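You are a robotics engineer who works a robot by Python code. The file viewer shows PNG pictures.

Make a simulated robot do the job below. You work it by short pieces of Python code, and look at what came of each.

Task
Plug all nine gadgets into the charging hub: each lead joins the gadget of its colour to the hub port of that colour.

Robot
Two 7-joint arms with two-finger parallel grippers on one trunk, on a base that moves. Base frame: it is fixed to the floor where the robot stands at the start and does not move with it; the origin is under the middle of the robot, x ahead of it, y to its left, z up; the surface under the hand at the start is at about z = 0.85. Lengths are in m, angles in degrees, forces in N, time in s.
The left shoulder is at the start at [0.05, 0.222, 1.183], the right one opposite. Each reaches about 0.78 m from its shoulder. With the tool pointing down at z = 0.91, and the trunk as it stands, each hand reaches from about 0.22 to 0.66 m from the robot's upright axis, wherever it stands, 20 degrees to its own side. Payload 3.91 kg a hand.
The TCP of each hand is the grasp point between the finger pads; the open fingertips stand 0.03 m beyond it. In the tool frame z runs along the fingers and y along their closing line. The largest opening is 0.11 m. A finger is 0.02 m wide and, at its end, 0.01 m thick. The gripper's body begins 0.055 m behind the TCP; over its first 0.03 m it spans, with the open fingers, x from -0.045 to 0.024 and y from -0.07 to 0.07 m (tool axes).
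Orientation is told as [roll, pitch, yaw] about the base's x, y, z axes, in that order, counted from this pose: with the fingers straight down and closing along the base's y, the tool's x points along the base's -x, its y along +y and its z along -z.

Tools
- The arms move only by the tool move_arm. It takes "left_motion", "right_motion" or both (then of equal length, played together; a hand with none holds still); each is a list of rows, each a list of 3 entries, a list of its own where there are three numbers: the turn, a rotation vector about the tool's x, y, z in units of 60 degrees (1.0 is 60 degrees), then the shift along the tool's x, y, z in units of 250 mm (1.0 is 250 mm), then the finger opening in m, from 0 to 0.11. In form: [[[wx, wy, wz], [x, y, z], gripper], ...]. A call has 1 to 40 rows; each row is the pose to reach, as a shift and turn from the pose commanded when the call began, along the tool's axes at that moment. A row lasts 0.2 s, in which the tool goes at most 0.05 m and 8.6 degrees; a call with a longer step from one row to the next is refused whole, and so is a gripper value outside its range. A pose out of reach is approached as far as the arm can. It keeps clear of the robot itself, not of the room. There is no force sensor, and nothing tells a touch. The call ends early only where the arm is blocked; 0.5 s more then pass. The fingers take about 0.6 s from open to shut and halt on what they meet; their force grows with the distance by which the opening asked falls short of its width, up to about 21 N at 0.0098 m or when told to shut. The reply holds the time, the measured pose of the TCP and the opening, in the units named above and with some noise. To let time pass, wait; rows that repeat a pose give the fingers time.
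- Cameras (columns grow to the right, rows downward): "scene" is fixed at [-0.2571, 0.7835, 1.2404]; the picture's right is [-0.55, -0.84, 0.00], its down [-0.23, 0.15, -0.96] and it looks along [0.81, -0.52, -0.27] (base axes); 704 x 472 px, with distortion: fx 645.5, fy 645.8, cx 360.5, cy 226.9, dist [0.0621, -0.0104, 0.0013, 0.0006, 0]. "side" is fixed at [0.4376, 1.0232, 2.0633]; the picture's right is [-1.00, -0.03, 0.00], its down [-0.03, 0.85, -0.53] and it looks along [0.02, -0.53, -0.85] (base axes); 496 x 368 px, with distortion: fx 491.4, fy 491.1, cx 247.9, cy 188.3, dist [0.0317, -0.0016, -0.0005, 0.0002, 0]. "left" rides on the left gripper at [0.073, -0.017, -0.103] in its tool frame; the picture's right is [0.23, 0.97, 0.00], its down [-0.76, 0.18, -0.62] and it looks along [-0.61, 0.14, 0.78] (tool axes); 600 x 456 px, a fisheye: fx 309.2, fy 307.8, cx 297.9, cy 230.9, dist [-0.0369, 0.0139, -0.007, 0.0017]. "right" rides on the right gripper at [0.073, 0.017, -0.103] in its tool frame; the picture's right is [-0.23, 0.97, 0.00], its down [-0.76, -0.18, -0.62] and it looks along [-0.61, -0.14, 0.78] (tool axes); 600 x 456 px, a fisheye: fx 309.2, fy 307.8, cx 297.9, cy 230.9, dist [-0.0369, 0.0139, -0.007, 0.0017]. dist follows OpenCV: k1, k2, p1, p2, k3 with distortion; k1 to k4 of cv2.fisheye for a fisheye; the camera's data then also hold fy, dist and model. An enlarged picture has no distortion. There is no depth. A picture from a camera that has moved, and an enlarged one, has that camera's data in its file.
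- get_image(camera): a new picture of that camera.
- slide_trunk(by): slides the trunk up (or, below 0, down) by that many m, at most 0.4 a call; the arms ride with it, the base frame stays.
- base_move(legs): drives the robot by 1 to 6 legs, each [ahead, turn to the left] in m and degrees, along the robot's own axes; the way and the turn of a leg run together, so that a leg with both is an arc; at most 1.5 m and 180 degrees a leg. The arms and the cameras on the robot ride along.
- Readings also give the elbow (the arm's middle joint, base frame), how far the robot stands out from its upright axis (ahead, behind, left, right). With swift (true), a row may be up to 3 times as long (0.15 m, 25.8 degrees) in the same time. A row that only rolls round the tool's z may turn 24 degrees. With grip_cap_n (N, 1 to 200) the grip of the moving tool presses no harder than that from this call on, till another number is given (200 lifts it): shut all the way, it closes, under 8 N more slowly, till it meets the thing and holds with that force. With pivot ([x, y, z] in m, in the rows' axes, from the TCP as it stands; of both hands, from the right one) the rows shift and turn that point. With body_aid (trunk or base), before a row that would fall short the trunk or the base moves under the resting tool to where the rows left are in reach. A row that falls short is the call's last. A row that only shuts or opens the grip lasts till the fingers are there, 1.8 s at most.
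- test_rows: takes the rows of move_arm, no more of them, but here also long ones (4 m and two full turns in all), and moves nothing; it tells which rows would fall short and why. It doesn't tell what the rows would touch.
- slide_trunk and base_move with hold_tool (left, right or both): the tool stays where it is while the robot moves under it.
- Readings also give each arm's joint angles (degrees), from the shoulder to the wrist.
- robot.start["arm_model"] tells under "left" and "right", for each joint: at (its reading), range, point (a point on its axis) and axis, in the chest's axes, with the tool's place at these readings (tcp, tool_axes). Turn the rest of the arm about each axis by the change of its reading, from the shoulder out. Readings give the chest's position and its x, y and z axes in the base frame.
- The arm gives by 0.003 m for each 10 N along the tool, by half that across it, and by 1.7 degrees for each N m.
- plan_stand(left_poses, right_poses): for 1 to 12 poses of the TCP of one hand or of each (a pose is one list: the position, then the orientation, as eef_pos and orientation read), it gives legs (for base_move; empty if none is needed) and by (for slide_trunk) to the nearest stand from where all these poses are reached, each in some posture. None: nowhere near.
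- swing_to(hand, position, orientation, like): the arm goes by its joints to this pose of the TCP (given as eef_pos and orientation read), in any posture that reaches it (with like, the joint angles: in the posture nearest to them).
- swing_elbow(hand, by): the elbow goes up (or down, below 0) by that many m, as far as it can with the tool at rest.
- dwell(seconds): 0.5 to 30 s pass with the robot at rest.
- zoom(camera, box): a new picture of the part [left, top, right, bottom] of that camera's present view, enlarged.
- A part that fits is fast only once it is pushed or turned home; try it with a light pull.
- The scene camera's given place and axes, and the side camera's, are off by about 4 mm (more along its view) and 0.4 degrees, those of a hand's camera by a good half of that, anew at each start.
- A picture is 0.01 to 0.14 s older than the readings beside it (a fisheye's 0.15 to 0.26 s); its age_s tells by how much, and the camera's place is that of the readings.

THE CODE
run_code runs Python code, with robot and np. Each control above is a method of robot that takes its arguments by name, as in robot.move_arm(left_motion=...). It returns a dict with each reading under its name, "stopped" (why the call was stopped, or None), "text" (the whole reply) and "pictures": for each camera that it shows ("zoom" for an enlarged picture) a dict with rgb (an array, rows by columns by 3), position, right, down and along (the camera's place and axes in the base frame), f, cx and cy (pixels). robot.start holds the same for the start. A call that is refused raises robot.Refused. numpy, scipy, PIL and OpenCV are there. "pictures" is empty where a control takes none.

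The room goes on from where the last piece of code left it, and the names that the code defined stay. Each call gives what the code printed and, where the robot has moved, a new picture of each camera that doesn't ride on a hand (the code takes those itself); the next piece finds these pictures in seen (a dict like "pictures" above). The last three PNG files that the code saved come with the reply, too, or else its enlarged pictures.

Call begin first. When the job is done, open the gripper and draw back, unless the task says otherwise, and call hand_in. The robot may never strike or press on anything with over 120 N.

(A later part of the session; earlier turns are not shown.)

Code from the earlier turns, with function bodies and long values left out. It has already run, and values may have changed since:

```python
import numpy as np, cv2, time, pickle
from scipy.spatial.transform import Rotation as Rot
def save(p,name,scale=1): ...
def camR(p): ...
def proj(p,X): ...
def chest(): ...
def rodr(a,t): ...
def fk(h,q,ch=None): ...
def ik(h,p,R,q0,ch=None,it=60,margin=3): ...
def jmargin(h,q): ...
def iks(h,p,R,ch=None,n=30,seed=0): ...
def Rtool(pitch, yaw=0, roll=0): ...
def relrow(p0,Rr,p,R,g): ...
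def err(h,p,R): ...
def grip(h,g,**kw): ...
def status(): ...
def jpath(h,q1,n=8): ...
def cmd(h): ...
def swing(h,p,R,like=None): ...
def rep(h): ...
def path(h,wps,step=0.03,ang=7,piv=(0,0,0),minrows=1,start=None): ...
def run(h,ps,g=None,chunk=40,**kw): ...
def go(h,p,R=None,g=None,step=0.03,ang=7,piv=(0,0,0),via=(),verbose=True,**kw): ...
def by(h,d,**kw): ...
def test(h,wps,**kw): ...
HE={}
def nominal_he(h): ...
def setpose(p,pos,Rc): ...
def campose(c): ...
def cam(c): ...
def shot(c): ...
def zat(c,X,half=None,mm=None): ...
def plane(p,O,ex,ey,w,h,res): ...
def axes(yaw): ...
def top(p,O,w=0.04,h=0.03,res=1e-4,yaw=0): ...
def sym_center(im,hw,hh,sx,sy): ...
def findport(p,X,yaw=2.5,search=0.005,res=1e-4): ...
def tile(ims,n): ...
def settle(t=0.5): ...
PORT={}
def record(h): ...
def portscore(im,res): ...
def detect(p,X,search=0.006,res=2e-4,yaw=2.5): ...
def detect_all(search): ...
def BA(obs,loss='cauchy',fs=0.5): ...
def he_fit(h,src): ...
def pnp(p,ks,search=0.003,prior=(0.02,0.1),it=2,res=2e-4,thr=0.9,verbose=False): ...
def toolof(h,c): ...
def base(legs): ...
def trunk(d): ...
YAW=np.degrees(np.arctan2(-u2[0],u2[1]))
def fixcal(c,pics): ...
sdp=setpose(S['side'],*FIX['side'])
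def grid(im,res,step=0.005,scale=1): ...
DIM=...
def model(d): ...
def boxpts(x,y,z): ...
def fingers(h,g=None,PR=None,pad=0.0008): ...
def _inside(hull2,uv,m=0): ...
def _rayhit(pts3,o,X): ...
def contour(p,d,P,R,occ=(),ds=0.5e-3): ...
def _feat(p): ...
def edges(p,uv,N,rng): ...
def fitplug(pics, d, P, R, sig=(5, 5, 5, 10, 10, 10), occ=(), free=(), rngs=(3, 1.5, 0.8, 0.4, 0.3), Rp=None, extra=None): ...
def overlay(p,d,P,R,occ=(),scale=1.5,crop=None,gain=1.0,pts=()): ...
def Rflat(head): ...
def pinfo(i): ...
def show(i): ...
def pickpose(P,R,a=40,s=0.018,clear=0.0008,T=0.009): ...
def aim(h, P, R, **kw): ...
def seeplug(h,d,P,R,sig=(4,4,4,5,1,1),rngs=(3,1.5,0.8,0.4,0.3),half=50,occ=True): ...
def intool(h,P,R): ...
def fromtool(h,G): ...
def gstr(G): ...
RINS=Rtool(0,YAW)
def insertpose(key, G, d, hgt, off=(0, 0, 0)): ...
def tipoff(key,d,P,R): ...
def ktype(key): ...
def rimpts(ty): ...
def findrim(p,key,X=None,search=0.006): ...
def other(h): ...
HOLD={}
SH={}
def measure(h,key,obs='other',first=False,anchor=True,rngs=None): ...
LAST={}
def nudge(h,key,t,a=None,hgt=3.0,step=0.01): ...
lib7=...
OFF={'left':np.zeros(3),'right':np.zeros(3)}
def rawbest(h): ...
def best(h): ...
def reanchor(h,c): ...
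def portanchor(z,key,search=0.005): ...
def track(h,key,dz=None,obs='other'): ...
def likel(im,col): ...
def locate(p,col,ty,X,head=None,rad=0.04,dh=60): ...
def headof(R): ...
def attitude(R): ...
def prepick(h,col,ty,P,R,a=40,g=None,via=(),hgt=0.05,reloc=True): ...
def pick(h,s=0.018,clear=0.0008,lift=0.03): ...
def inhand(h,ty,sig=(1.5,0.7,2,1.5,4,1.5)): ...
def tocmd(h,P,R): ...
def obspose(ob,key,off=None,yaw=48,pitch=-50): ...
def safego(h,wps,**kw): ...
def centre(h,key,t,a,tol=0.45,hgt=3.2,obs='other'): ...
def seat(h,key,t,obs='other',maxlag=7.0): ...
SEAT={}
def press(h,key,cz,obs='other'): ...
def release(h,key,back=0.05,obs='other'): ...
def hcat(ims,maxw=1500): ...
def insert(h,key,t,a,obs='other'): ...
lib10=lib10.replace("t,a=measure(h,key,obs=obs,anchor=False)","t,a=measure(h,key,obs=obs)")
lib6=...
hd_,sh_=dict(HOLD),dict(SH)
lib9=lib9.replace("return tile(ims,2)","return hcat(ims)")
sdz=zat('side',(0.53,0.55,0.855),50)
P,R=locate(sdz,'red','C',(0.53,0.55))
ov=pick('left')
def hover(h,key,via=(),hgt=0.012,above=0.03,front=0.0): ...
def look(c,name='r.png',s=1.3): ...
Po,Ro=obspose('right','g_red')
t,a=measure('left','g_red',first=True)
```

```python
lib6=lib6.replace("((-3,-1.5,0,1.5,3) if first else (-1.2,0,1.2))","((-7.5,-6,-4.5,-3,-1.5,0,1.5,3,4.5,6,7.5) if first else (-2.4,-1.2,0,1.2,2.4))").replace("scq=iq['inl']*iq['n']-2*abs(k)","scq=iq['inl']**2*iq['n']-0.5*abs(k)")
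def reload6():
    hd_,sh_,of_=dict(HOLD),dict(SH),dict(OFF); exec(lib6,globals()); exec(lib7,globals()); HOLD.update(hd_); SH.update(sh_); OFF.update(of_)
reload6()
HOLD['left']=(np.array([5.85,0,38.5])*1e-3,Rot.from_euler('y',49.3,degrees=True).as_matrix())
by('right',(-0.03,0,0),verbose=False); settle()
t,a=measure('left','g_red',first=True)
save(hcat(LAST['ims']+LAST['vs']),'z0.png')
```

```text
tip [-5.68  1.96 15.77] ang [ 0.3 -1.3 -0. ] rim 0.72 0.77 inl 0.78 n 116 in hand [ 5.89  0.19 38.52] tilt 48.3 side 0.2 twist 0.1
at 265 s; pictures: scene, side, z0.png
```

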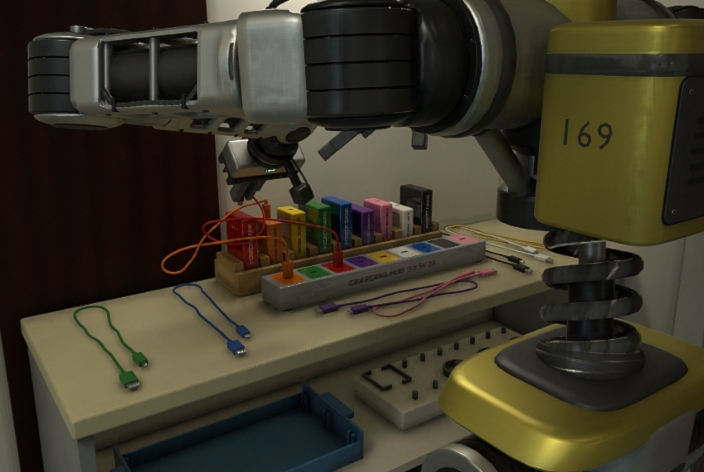

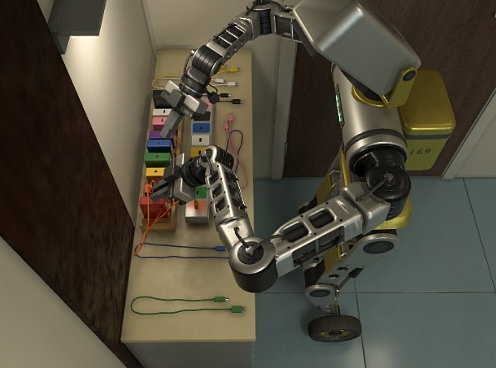

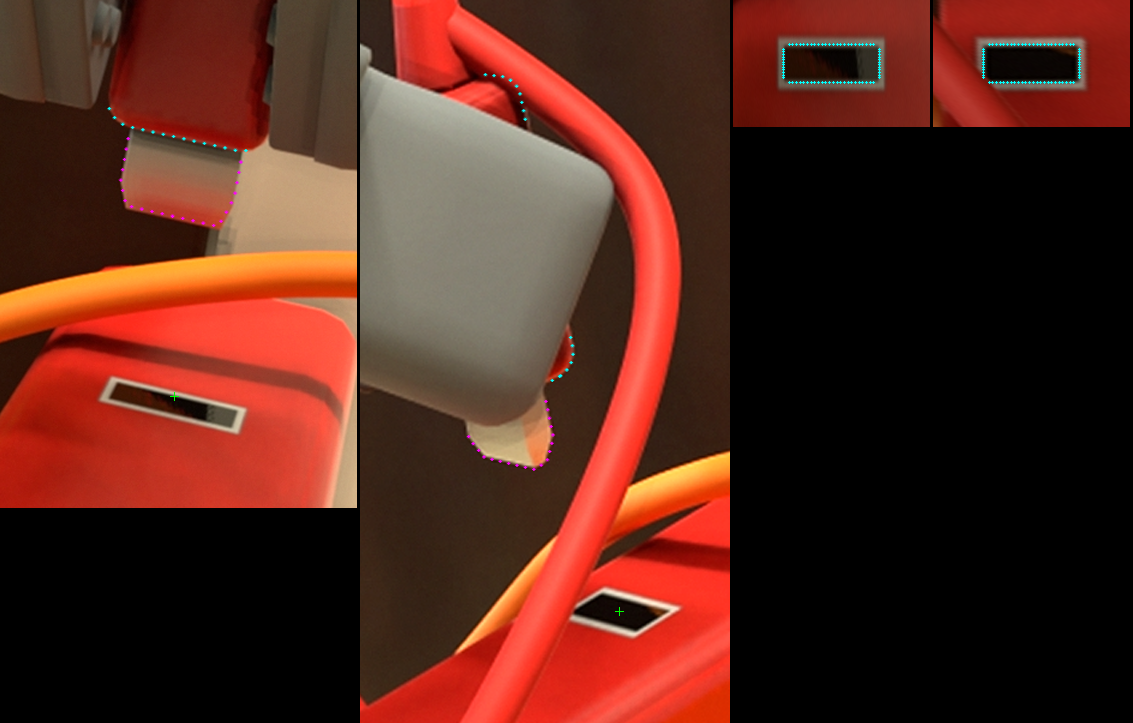

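```python
lib6=lib6.replace("vd=ray(zo,proj(zo,P)[0])[0]","vd=ray(zo,proj(zo,PORT[key])[0])[0]")
lib6=lib6.replace("s0=np.zeros(3) if first else SH[ob]; zb,shb,s2,v2=portanchor(setpose(zb,zb['position']+s0,camR(zb).T),key,0.012 if first else 0.004); SH[ob]=shb+s0; vs.append(v2)",
"""s0=np.zeros(3) if first else SH[ob]; zb0=setpose(zb,zb['position']+s0,camR(zb).T); zb,shb,s2,v2=portanchor(zb0,key,0.012 if first else 0.004); vs.append(v2)
            if first or (s2>0.38 and np.linalg.norm(shb)<0.002): SH[ob]=shb+s0
            else: zb=zb0; print('   kept the old anchor',np.round(shb*1000,1))""")
reload6()
HOLD['left']=(HOLD['left'][0],Rot.from_euler('y',49.3,degrees=True).as_matrix())
t,a=centre('left','g_red',t,None)
save(hcat(LAST['ims']+LAST['vs']),'z0.png')
```

```text
kept the old anchor [0.  0.  0.1]
tip [0.5  0.16 1.47] ang [0.2 0.4 0.1] rim 0.45 0.38 inl 0.78 n 112 in hand [ 6.05  0.11 38.48] tilt 49.9 side 0.1 twist -0.0
tip [-0.46 -0.95  3.06] ang [ 0.2 -0.1 -0. ] rim 0.59 0.38 inl 0.77 n 110 in hand [ 6.03  0.09 38.45] tilt 49.4 side 0.2 twist 0.1
   kept the old anchor [ 0. -0. -0.]
tip [ 0.12 -0.07  3.1 ] ang [-0.1 -0.7 -0. ] rim 0.59 0.34 inl 0.80 n 110 in hand [ 5.94  0.14 38.59] tilt 48.9 side -0.1 twist 0.0
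at 268 s; pictures: scene, side, z0.png
```

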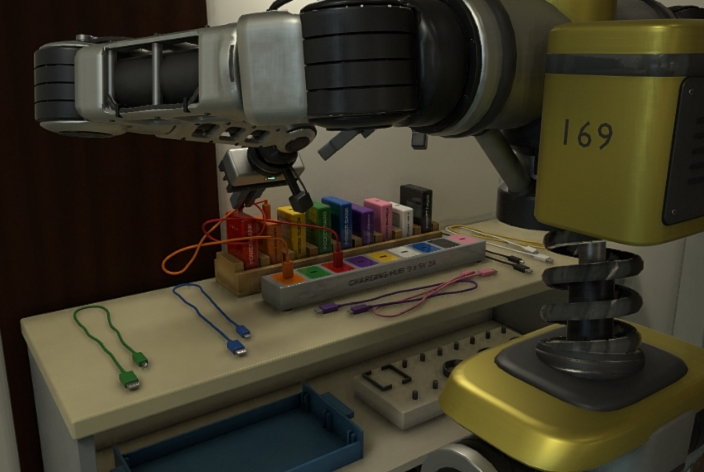

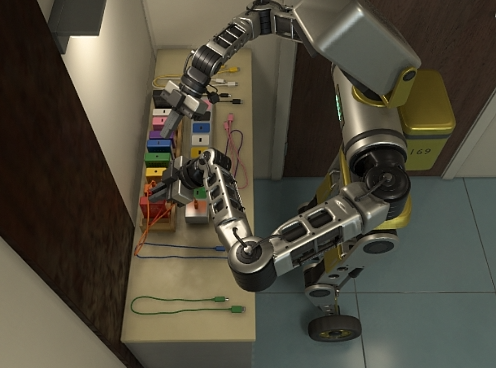

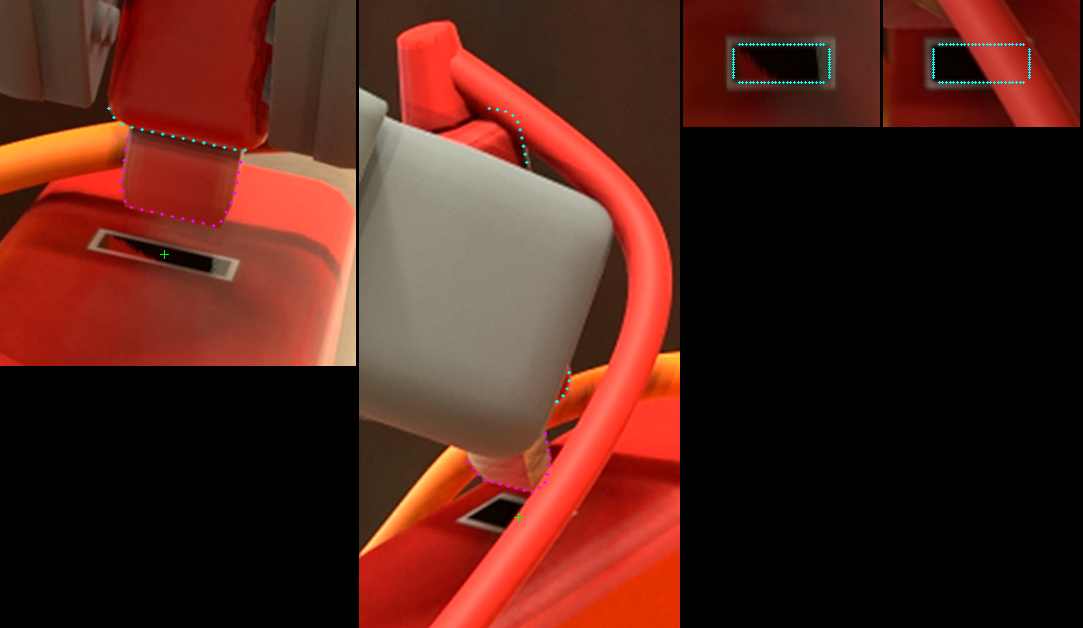

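```python
lib11 = r'''
def _gradim(im):
    a=np.sqrt(cv2.GaussianBlur(im.astype(np.float32),(0,0),1.2)+4)
    g=np.concatenate([cv2.Sobel(a,cv2.CV_32F,1,0)/8,3*cv2.Sobel(a,cv2.CV_32F,0,1)/8],2); return np.tanh(g/0.25)
def depthref(h,key):
    Pt,Rt=LAST['tool']; t,Rc=HE[h]; z=zat(h,PORT[key]+[0,0,0.002],62); z=setpose(z,Pt+Rt@t,Rt@Rc)
    SEAT.update(ref=z,t0=LAST['t'].copy(),read0=err(h,*cmd(h))[0][2],G0=LAST['G'],box=None)
def _patch(z,key,sh):
    fx,fy=axes(YAW); q=setpose(z,z['position']+sh,camR(z).T); w=0.046 if key[0]=='h' else 0.020
    return plane(q,PORT[key]-0.021*fx,-fy,-fx*2.5,w,0.028/2.5,2e-4)
def track(h,key,guess):
    d=DIM[ktype(key)]; ref=SEAT['ref']; fx,fy=axes(YAW)
    z0=zat(h,PORT[key]+[0,0,0.002],62); z=setpose(z0,ref['position'],camR(ref).T)
    A=_gradim(_patch(ref,key,np.zeros(3))); A=A-A.mean((0,1))
    def sc(dy,dz):
        B=_gradim(_patch(z,key,(dy*fy+np.array([0,0,dz]))*1e-3)); B=B-B.mean((0,1)); return float((A*B).sum()/np.sqrt((A*A).sum()*(B*B).sum()+1e-6))
    zs=np.arange(guess-1.5-SEAT['t0'][2],0.6,0.25); s,dy,dz=max((sc(dy,dz),dy,dz) for dz in zs for dy in(-0.8,0,0.8))
    s,dy,dz=max((sc(a,b),a,b) for b in dz+np.arange(-0.3,0.31,0.1) for a in dy+np.arange(-0.8,0.81,0.2))
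    tz=SEAT['t0'][2]+dz
    Pp,Rp=fromtool(h,SEAT['G0']); P,R,i=fitplug([z0],d,Pp,Rp,sig=(0.3,0.5,1,0.5,2,0.5),occ=fingers(h)+[boxpts((-0.01,0.01),(-0.01,0.01),(0.0003,0.02))@Rp.T+Pp],rngs=(0.8,0.4,0.3))
    slip=(P-Pp)@Rp[:,2]*1000
    im=np.clip(z0['rgb']*1.7,0,255).astype(np.uint8); u,v=proj(z0,Pp)[0].astype(int); im=im[max(0,v-170):v+170,max(0,u-150):u+150][::-1,::-1]; SEAT['ims'].append(im)
    print('   cz %.1f tip %.2f shoulder %.2f lag %.1f (read %.1f) dy %.1f ncc %.2f slip %.2f'%(guess,tz,tz+d['l'],tz-guess,err(h,*cmd(h))[0][2]-SEAT['read0'],dy,s,slip))
    return tz,s,slip
def press(h,key,cz):
    by(h,(0,0,(SEAT['z0']+cz)*1e-3-cmd(h)[0][2]),step=0.002,verbose=False); settle(); return track(h,key,cz)
def seat(h,key):
    d=DIM[ktype(key)]; depthref(h,key); SEAT.update(z0=cmd(h)[0][2]*1000-LAST['t'][2],ims=[]); l=d['l']; prev=None; ok=False
    for cz in [-3.5,-7.5]+([-11.5] if l>8 else [])+[-l-4.5,-l-6.3,-l-7.6,-l-8.8]:
        tz,s,slip=press(h,key,cz)
        if (tz>-0.7 and s>0.3) or abs(slip)>1.5 or tz-cz>9: print('NOT GOING IN'); break
        if cz<-l-6 and tz+l<0.9 and (prev-tz<0.45 or cz<-l-7): ok=True; break
        prev=tz
    save(hcat(SEAT['ims']),'z1.png'); return ok
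def insert(h,key,t,a,obs='other'):
    t,a=centre(h,key,t,a,obs=obs); save(hcat(LAST['ims']+LAST['vs']),'z0.png',0.7)
    if max(abs(t[0]),abs(t[1]))>0.72 or LAST['i']['inl']<0.68: print('not centred'); return False
    return seat(h,key)
'''
open('lib11.py','w').write(lib11); exec(lib11)
ok=seat('left','g_red'); print(ok)
if ok: save(release('left','g_red'),'z2.png',0.8)
```

```text
cz -3.5 tip -0.85 shoulder 5.65 lag 2.6 (read 4.4) dy -0.2 ncc 0.77 slip -0.04
   cz -7.5 tip -2.65 shoulder 3.85 lag 4.8 (read 6.1) dy 0.2 ncc 0.69 slip -0.04
   cz -11.0 tip -3.65 shoulder 2.85 lag 7.3 (read 8.3) dy 0.2 ncc 0.65 slip -0.04
   cz -12.8 tip -7.05 shoulder -0.55 lag 5.8 (read 7.3) dy 0.6 ncc 0.44 slip 0.37
   cz -14.1 tip -7.20 shoulder -0.70 lag 6.9 (read 8.6) dy 0.6 ncc 0.42 slip 0.37
True
at 278 s; pictures: scene, side, z1.png, z2.png
```

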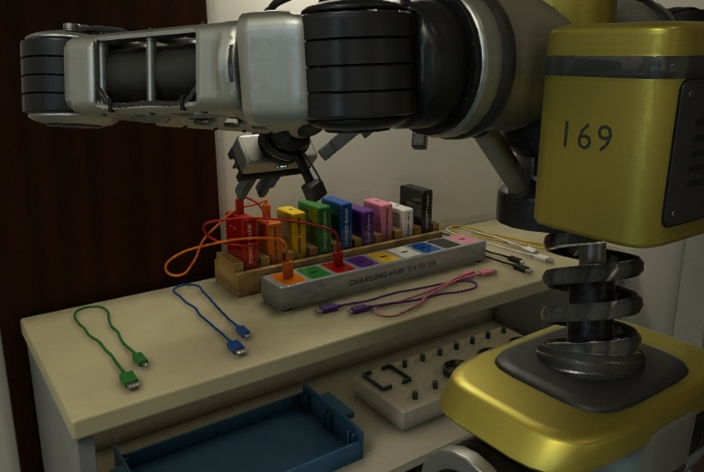

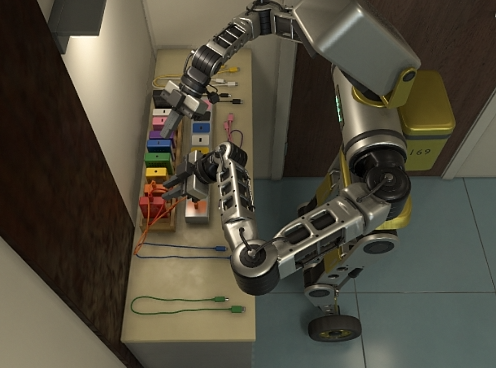

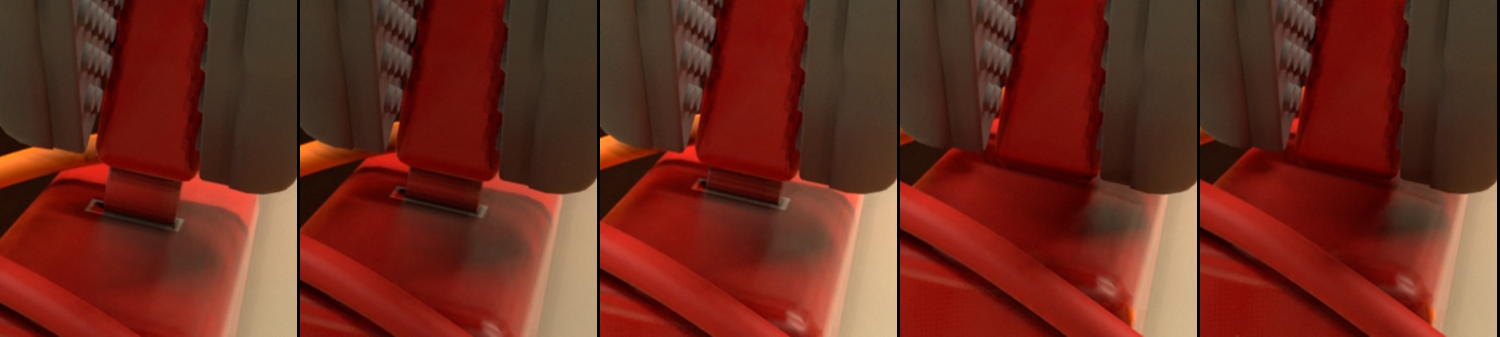

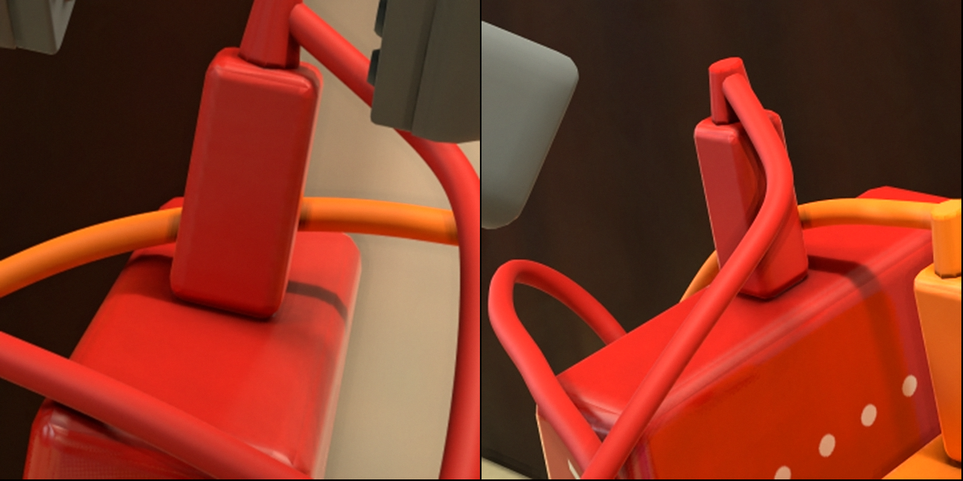

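```python
by('left',(-0.05,0.0,0.04),verbose=False)
P,R=locate(sdp,'green','A',(0.47,0.63),180)
ov=prepick('left','green','A',P,R,via=[((0.54,0.52,1.06),Rtool(-20,2.5))])
ov2=pick('left'); save(hcat([ov,ov2],900),'z1.png')
Po,Ro=obspose('right','h_green')
safego('right',[((Po[0],Po[1],1.06),Ro),(Po,Ro)])
hover('left','h_green',via=[((0.51,0.61,0.99),Rtool(15,2.5)),((0.56,0.53,1.04),Rtool(-48,2.5)),((0.585,0.38,1.05),Rtool(-49,2.5)),((0.57,0.315,1.02),Rtool(-49,2.5))])
t,a=measure('left','h_green',first=True)
save(hcat(LAST['ims']+LAST['vs']),'z0.png'); look('right')
```

```text
located green A [0.459 0.632 0.854] head 180 score 0.52
left cmd [0.4938 0.6318 0.9275] [ 0.1 40.  -0. ] err [2.98 0.9  3.25] [-0.12 -0.42 -0.18] gap 0.0401 q [  77.8   50.3 -101.1   77.7  102.9 -104.6   24.2] elb [0.37 0.73 1.18]
located green A [0.457  0.6303 0.854 ] head 183.0 score 0.91
[0.4562 0.6308 0.8513] head -177.9 rise 1.6 roll 1.0 x [-2.73  0.53  0.79 -0.87  1.57 -1.  ] sd [0.55 0.06 0.12 0.18 0.91 0.89] n 208 inl 0.90 med 0.022
[0.4579 0.6305 0.8538] head -177.8 rise 0.4 roll -0.6 x [ 2.63 -0.28 -1.62  0.08 -1.18  1.55] sd [0.39 0.04 0.08 0.15 0.69 0.87] n 208 inl 0.99 med 0.032
[0.458  0.6302 0.8541] head -178.0 rise -0.2 roll -0.6 x [ 0.21 -0.33 -0.05 -0.23 -0.62  0.08] sd [0.33 0.05 0.08 0.16 0.64 0.84] n 210 inl 0.98 med 0.027
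last step [-0.3  0.6 -2.9]
gap 0.0152
in hand [ 7.06  0.13 38.17] tilt 50.6 side 0.5 twist -1.1 gap 0.0152 x [ 0.65  0.13  0.3  -0.48  0.56 -1.15] sd [0.49 0.08 0.14 0.43 0.89 1.1 ] n 99 inl 0.98 med 0.019
right cmd [0.6156 0.1492 0.9835] [ -0. -50.  48.] err [ 1.85  2.22 -0.31] [0.16 0.03 0.55] gap 0.0 q [ 47.4  60.8 -65.  117.2  57.9 -37.7  11.7] elb [ 0.35 -0.19  1.13]
left cmd [0.5754 0.3129 0.939 ] [ -0.2 -50.5   2.9] err [1.5  2.71 2.66] [-0.3  -0.22 -0.55] gap 0.0151 q [  69.5   18.4 -104.5  113.6   13.5  -90.   104. ] elb [0.45 0.59 1.12]
tip [ 1.22  1.65 13.33] ang [0.2 0.5 0.4] rim 0.74 0.51 inl 0.88 n 197 in hand [ 7.14  0.05 38.2 ] tilt 50.9 side 0.5 twist -0.6
at 297 s; pictures: scene, side, z1.png, z0.png, r.png
```

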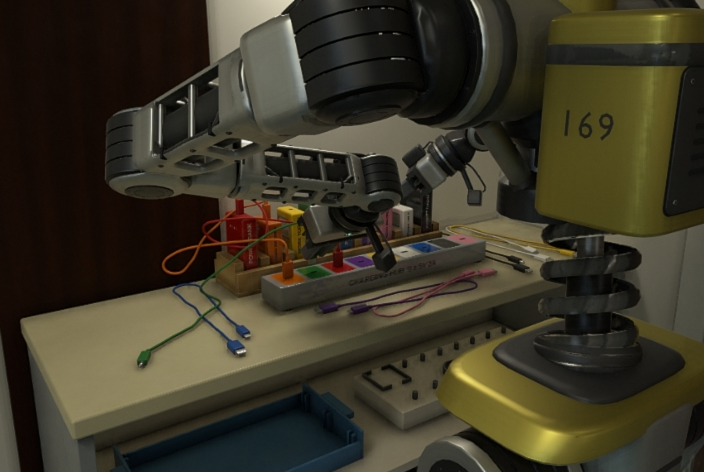

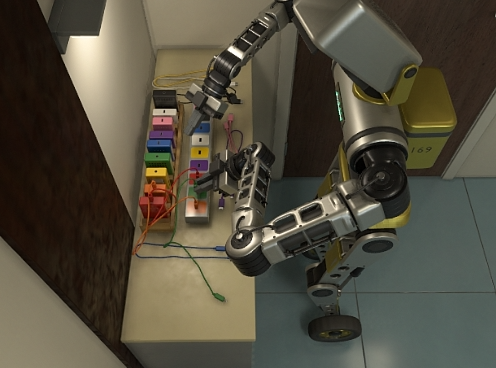

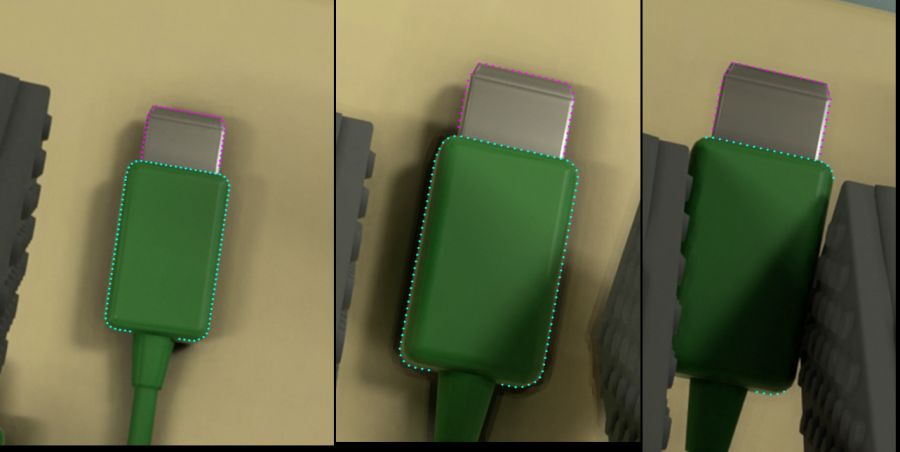

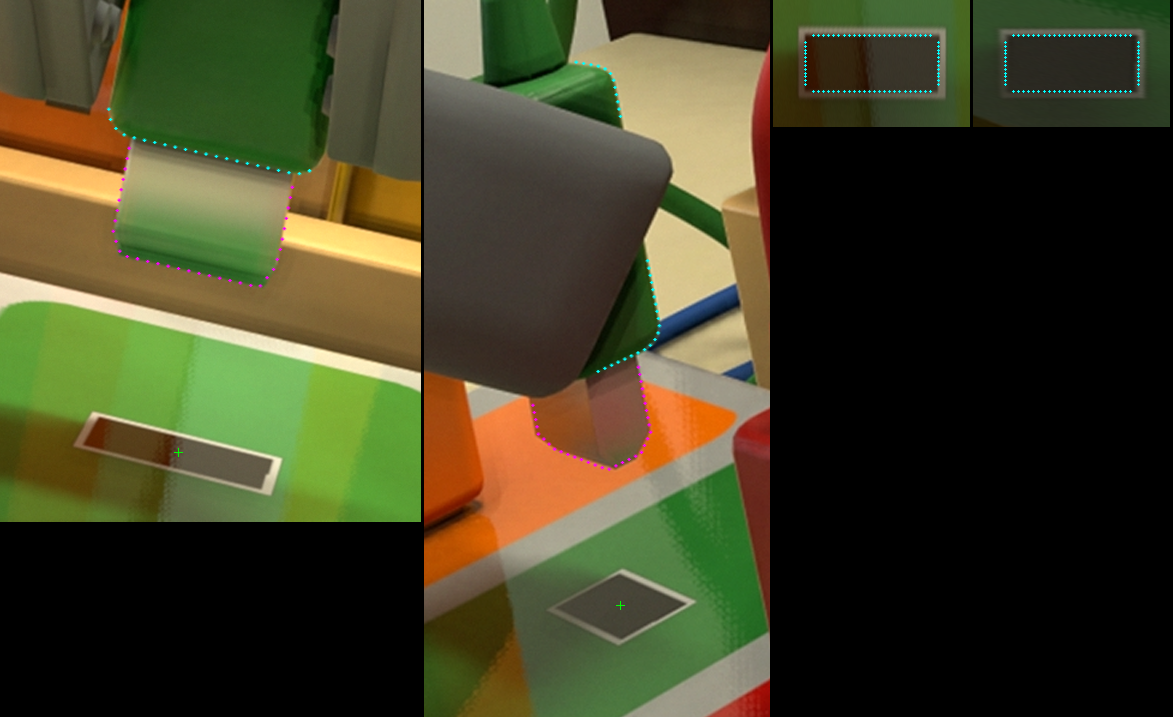

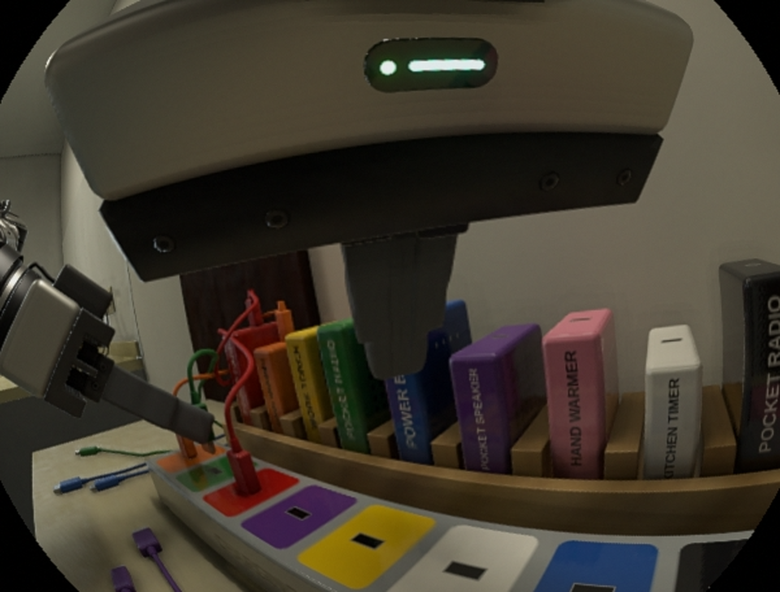

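```python
ok=insert('left','h_green',t,a); print(ok)
if ok: save(release('left','h_green'),'z2.png',0.7)
status()
```

```text
tip [-1.24 -0.55  2.54] ang [ 0.5 -0.3  0.7] rim 0.60 0.39 inl 0.82 n 199 in hand [ 7.12  0.05 38.18] tilt 50.8 side 0.9 twist -0.8
   kept the old anchor [ 0. -0. -0.]
tip [0.56 0.   2.79] ang [ 0.4 -0.2  0.7] rim 0.55 0.37 inl 0.80 n 199 in hand [ 7.11  0.08 38.17] tilt 50.7 side 0.7 twist -0.9
tip [-0.39  0.67  3.76] ang [ 0.5 -0.3  0.8] rim 0.60 0.42 inl 0.86 n 200 in hand [ 7.12  0.05 38.17] tilt 50.8 side 0.8 twist -0.9
tip [-0.84 -0.17  2.67] ang [ 0.5 -0.3  0.8] rim 0.59 0.40 inl 0.83 n 199 in hand [ 7.12  0.06 38.18] tilt 50.7 side 0.8 twist -0.9
tip [ 0.43 -0.92  3.7 ] ang [ 0.3 -0.3  0.8] rim 0.58 0.38 inl 0.85 n 199 in hand [ 7.11  0.07 38.17] tilt 50.6 side 0.6 twist -1.0
tip [ 0.33 -0.83  3.65] ang [ 0.3 -0.2  0.8] rim 0.58 0.40 inl 0.83 n 199 in hand [ 7.11  0.07 38.17] tilt 50.8 side 0.6 twist -1.0
tip [-0.38 -0.14  2.49] ang [ 0.4 -0.2  0.7] rim 0.57 0.39 inl 0.82 n 200 in hand [ 7.11  0.06 38.17] tilt 50.8 side 0.8 twist -0.9
   cz -3.5 tip -2.25 shoulder 6.75 lag 1.2 (read 0.9) dy 0.2 ncc 0.79 slip -0.08
   cz -7.5 tip -4.25 shoulder 4.75 lag 3.2 (read 1.2) dy -0.2 ncc 0.69 slip -0.08
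   cz -11.5 tip -7.15 shoulder 1.85 lag 4.3 (read 3.3) dy -0.2 ncc 0.50 slip 0.01
   cz -13.5 tip -9.10 shoulder -0.10 lag 4.4 (read 3.2) dy -0.2 ncc 0.47 slip -0.00
   cz -15.3 tip -9.20 shoulder -0.20 lag 6.1 (read 4.9) dy -0.2 ncc 0.49 slip -0.00
True
left [0.5309, 0.3137, 0.9509] [-0.7, -51.1, 2.2] 0.028 [68.7, 17.5, -106.3, 121.3, 11.8, -98.2, 107.3] elbow [0.4442, 0.5912, 1.1148]
right [0.6176, 0.1526, 0.9853] [0.2, -49.9, 48.4] 0.0 [48.6, 61.0, -65.8, 117.5, 58.2, -37.9, 12.2] elbow [0.3455, -0.1841, 1.1301]
base [0.1433, 0.2783, 3.2] chest [0.1434, 0.2764, 1.2266] out [0.493, 0.293, 0.356, 0.542] t 313.4 [-0.47, 0.013]
at 313 s; pictures: scene, side, z0.png, z1.png, z2.png
```

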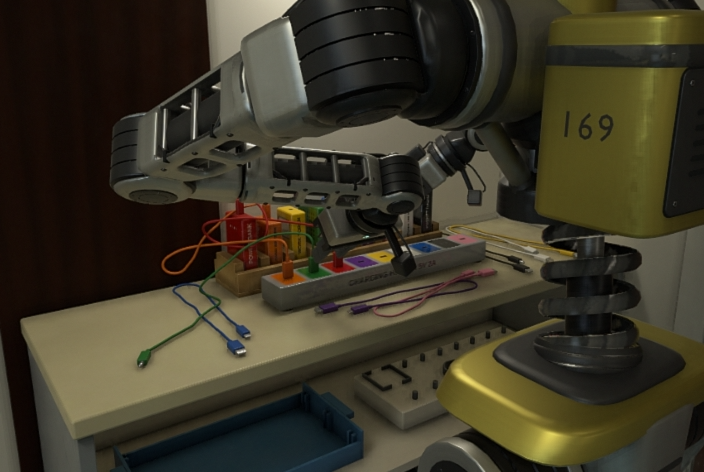

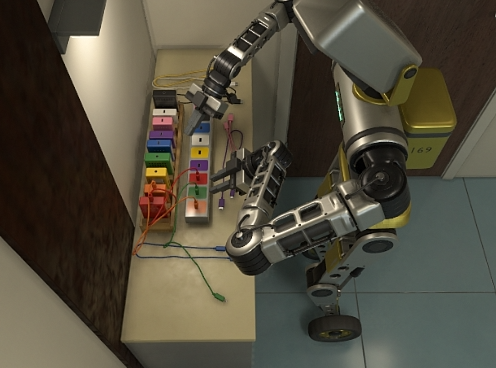

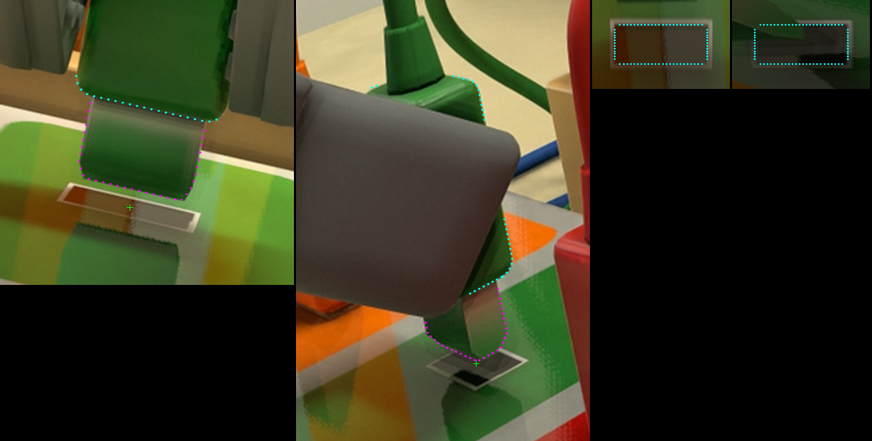

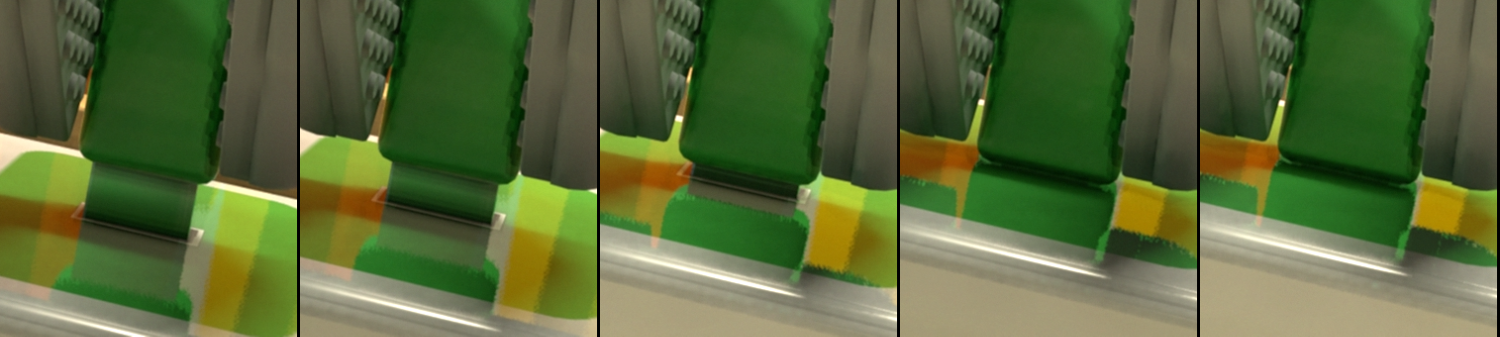

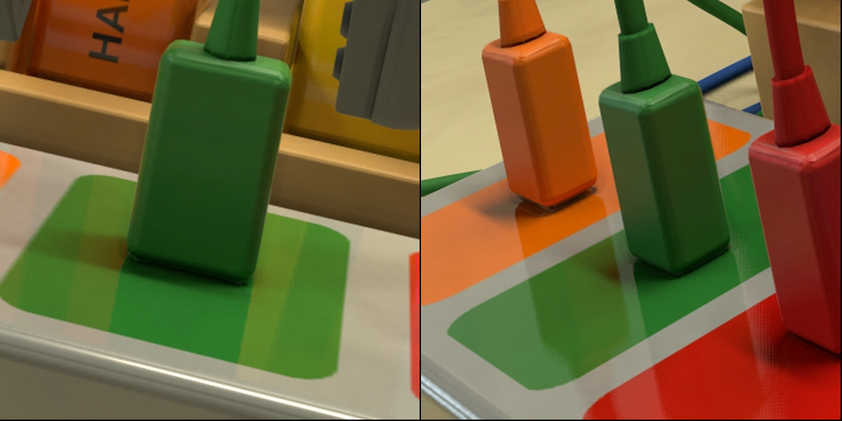

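```python
def regrip(h,key,G=None):
    d=DIM[ktype(key)]; G=(np.array([6.2,0,39.5])*1e-3,Rot.from_euler('y',50,degrees=True).as_matrix()) if G is None else G
    Pt,Rt=insertpose(key,G,d,-d['l']*1e-3+0.001); Pc,Rc=tocmd(h,Pt,Rt)
    safego(h,[(Pc-0.045*Rc[:,2],Rc),(Pc-0.012*Rc[:,2],Rc)],g=d['W']*1e-3+0.014,step=0.015,verbose=False); settle()
    P,R=PORT[key]+[0,0,0.0005],RINS; z=zat(h,P+[0,0,0.01],55); res=[]
    for dy in (-2,0,2):
        for dz in (-2,0,2):
            Pq,Rq,i=fitplug([z],d,P+np.array([0,dy,dz])*1e-3,R,sig=(2,2,2,0.7,0.5,0.7),occ=fingers(h)+[boxpts((-0.01,0.01),(-0.01,0.01),(0.0003,0.02))@R.T+P+[0,0,dz*1e-3]],rngs=(1.5,0.8,0.4,0.3)); res.append((i['inl']**2*i['n'],Pq,Rq,i))
    _,P,R,i=max(res,key=lambda r:r[0]); print((P-PORT[key])*1000,pinfo(i)); ov=overlay(z,d,P,R,fingers(h),crop=100,gain=1.6,scale=1)[::-1,::-1]
    if i['inl']<0.6: save(ov,'z1.png'); raise RuntimeError('poor fit')
    aim(h,P-Rt@G[0],Rt,verbose=False,step=0.006); print('gap',grip(h,0.0)); settle(); HOLD[h]=G; return ov
def closeup(h,key,half=45):
    z=zat(h,PORT[key]+[0,0,0.004],half); return np.clip(z['rgb'][120:480,120:480]*1.7,0,255).astype(np.uint8)[::-1,::-1]
ims=[regrip('left','h_orange'),closeup('left','h_orange')]
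by('left',(0,0,-0.0045),step=0.002); settle(); ims.append(closeup('left','h_orange'))
by('left',(0,0,-0.0025),step=0.002); settle(); ims.append(closeup('left','h_orange'))
save(hcat(ims),'z1.png')
```

```text
[-0.3569 -0.5638  1.0084] x [ 0.29  1.45 -0.51  0.24 -0.05  0.21] sd [0.38 0.07 0.09 0.22 0.49 0.56] n 156 inl 0.96 med 0.026
gap 0.0148
left cmd [0.5722 0.3577 0.9158] [ -0.2 -50.1   2.8] err [-1.03  1.84  3.52] [-0.05 -0.04 -0.25] gap 0.0148 q [  69.2   26.1 -108.5  116.7   10.1  -85.6  105.7] elb [0.43 0.63 1.12]
left cmd [0.5722 0.3577 0.9133] [ -0.2 -50.1   2.8] err [-0.93  0.94  5.82] [ 0.04 -0.63 -0.18] gap 0.0148 q [  68.8   26.  -108.6  116.5    9.1  -85.9  106. ] elb [0.43 0.63 1.12]
at 320 s; pictures: scene, side, z1.png
```

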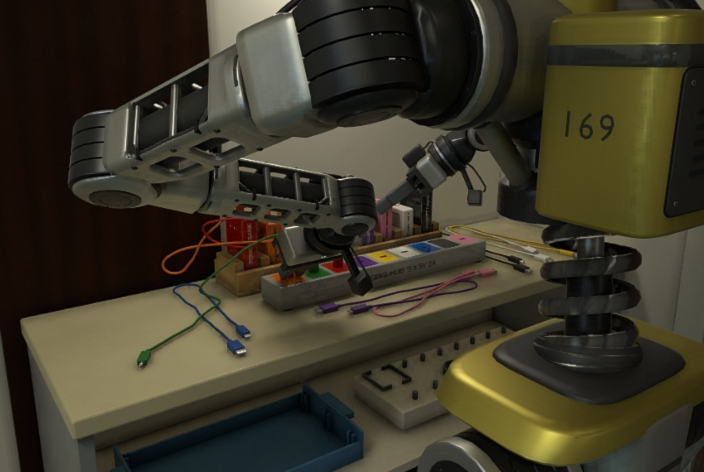

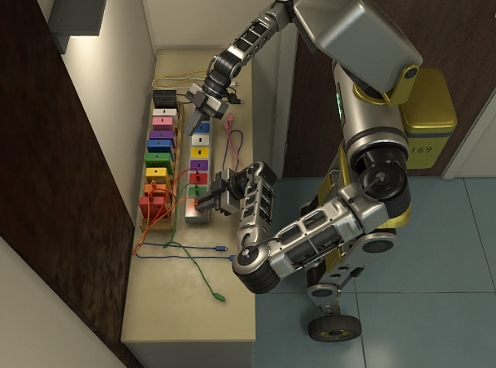

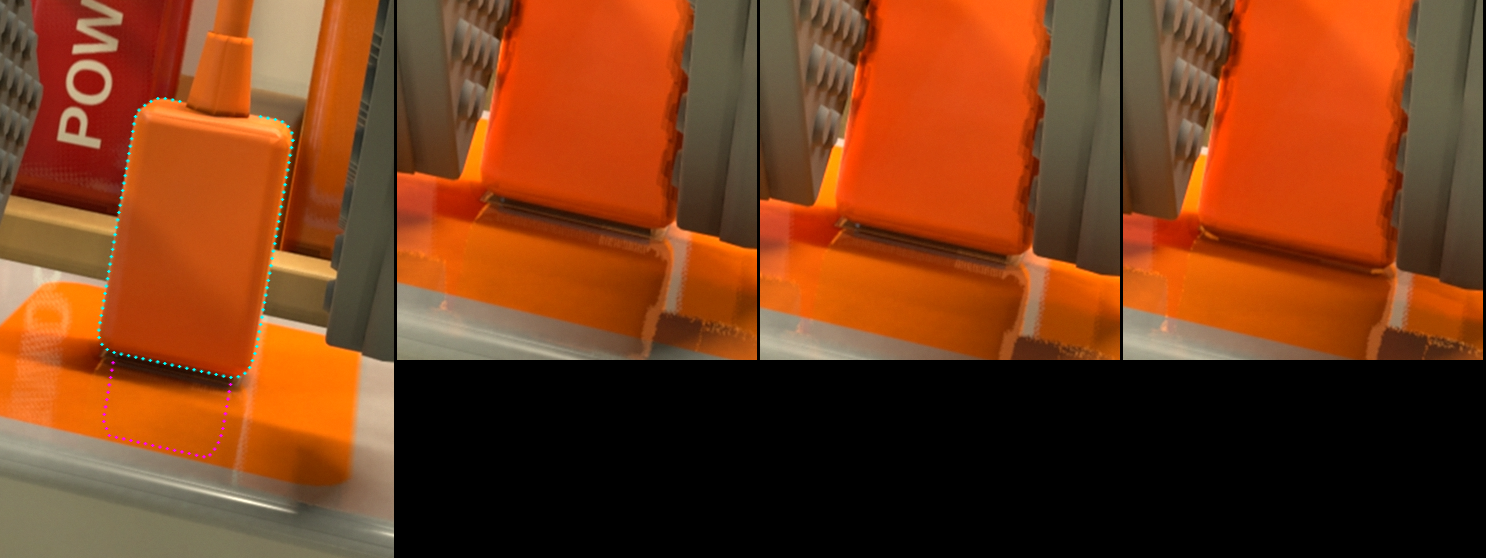

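```python
by('left',(0,0,-0.001),step=0.002,verbose=False); by('left',(0,0,0.006),step=0.002,verbose=False); grip('left',0.028)
by('left',-0.05*cmd('left')[1][:,2],step=0.01,verbose=False); settle(); im0=closeup('left','h_orange',36)
by('left',(-0.01,0,0.09),verbose=False)
sdz=zat('side',(0.53,0.60,0.855),50)
P,R=locate(sdz,'green','B',(0.525,0.595))
ov=prepick('left','green','B',P,R,via=[((0.53,0.50,1.06),Rtool(-15,-10))])
save(hcat([im0,ov]),'z1.png')
```

```text
located green B [0.5051 0.6096 0.854 ] head 152 score 0.70
left cmd [0.5369 0.5959 0.9288] [  0.5  39.8 -27.9] err [-0.36  0.83  0.63] [-0.06 -0.11 -0.51] gap 0.0397 q [  81.5   37.1 -106.1   75.7   93.4 -107.2    7.8] elb [0.42 0.68 1.18]
located green B [0.5046 0.6081 0.854 ] head 152.0 score 0.95
[0.5039 0.6085 0.8525] head 153.2 rise 0.5 roll -0.6 x [-1.46  0.08  0.82  1.22  0.45  0.64] sd [0.89 0.07 0.17 0.2  1.24 0.81] n 177 inl 0.83 med 0.034
at 329 s; pictures: scene, side, z1.png
```

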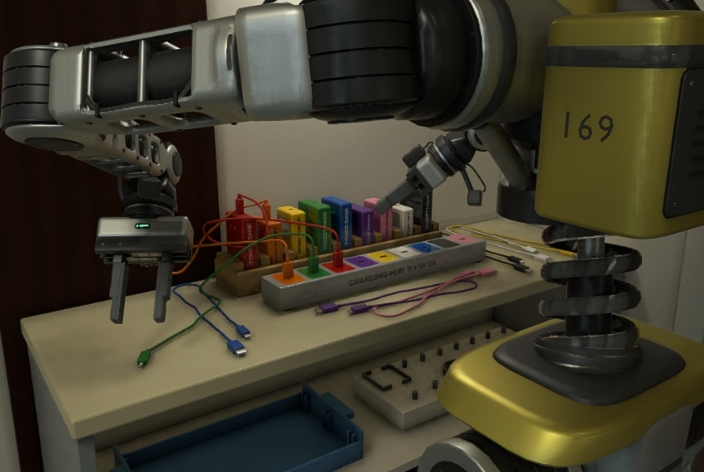

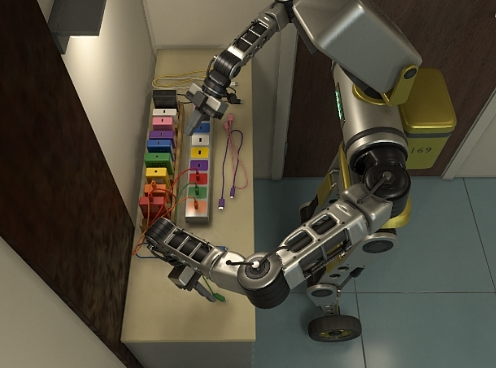

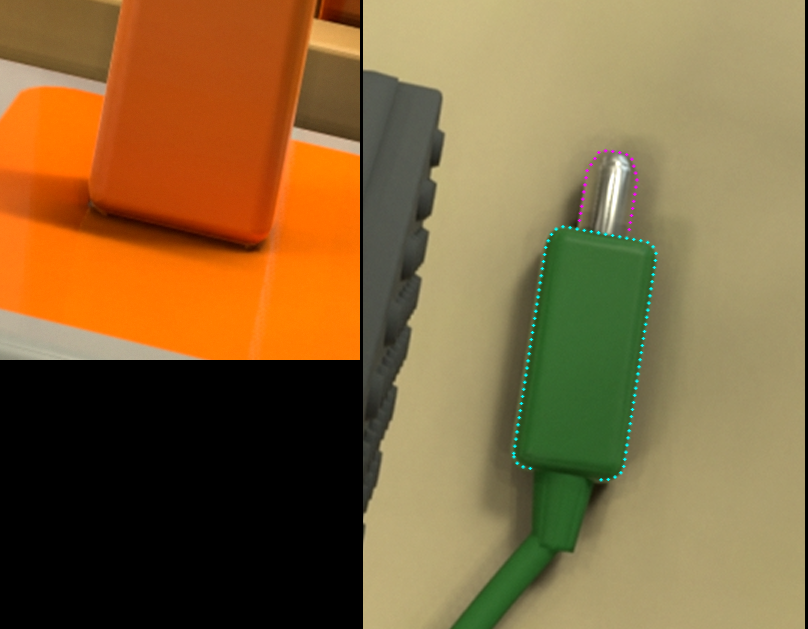

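```python
ov=pick('left')
def settilt(h,t=49.6): HOLD[h]=(HOLD[h][0]*[1,0,1],Rot.from_euler('y',t,degrees=True).as_matrix())
settilt('left')
Po,Ro=obspose('right','g_green')
safego('right',[(cmd('right')[0]+[0,0,0.09],None),(Po,Ro)])
hover('left','g_green',via=[((0.54,0.57,1.0),Rtool(10,-12)),((0.59,0.49,1.06),Rtool(-45,2.5)),((0.615,0.38,1.07),Rtool(-49,2.5)),((0.625,0.255,1.06),Rtool(-49,2.5))],front=0.025)
hover('left','g_green',above=0)
t,a=measure('left','g_green',first=True)
save(hcat([cv2.resize(ov,None,fx=0.6,fy=0.6)]+LAST['ims']+LAST['vs']),'z0.png'); look('right')
```

```text
[0.5048 0.6076 0.8546] head 152.9 rise -0.0 roll -3.4 x [ 2.04 -0.41 -1.2  -0.34 -0.46  2.81] sd [0.68 0.08 0.15 0.21 0.86 0.87] n 178 inl 0.89 med 0.029
[0.5047 0.6078 0.8544] head 152.9 rise -0.3 roll -4.0 x [-0.21  0.05  0.21  0.01 -0.31  0.55] sd [0.59 0.1  0.15 0.22 0.82 0.81] n 179 inl 0.92 med 0.026
last step [-0.1  0.1 -3. ]
gap 0.011
in hand [ 6.06  0.03 39.54] tilt 49.9 side 0.2 twist 0.1 gap 0.011 x [-0.4   0.03  0.11 -0.2   0.41  0.15] sd [0.71 0.12 0.21 0.58 1.15 1.34] n 77 inl 0.92 med 0.069
right cmd [0.6944 0.0982 1.0765] [ -0. -50.  48.] err [ 3.71  0.13 -1.73] [0.13 0.14 0.73] gap 0.0 q [ 60.8  59.  -57.9 100.8  85.8 -49.6 -11.4] elb [ 0.37 -0.18  1.15]
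left cmd [0.6575 0.2519 1.0227] [ -0.1 -49.7   2.8] err [-2.58  0.79  1.85] [-0.27 -0.41 -0.92] gap 0.011 q [ 82.3   6.4 -96.5  95.9  31.3 -85.1  94.6] elb [0.47 0.53 1.18]
left cmd [0.6825 0.2519 1.0227] [  0.3 -49.5   2.7] err [-2.88  0.49  0.05] [-0.2  -0.09 -0.53] gap 0.011 q [ 82.2   5.6 -95.5  90.1  32.2 -81.9  91.3] elb [0.48 0.53 1.18]
tip [-2.42  1.96 12.79] ang [0.1 0.4 0.1] rim 0.61 0.81 inl 0.80 n 164 in hand [ 6.12  0.02 39.53] tilt 49.8 side 0.1 twist 0.2
at 345 s; pictures: scene, side, z0.png, r.png
```

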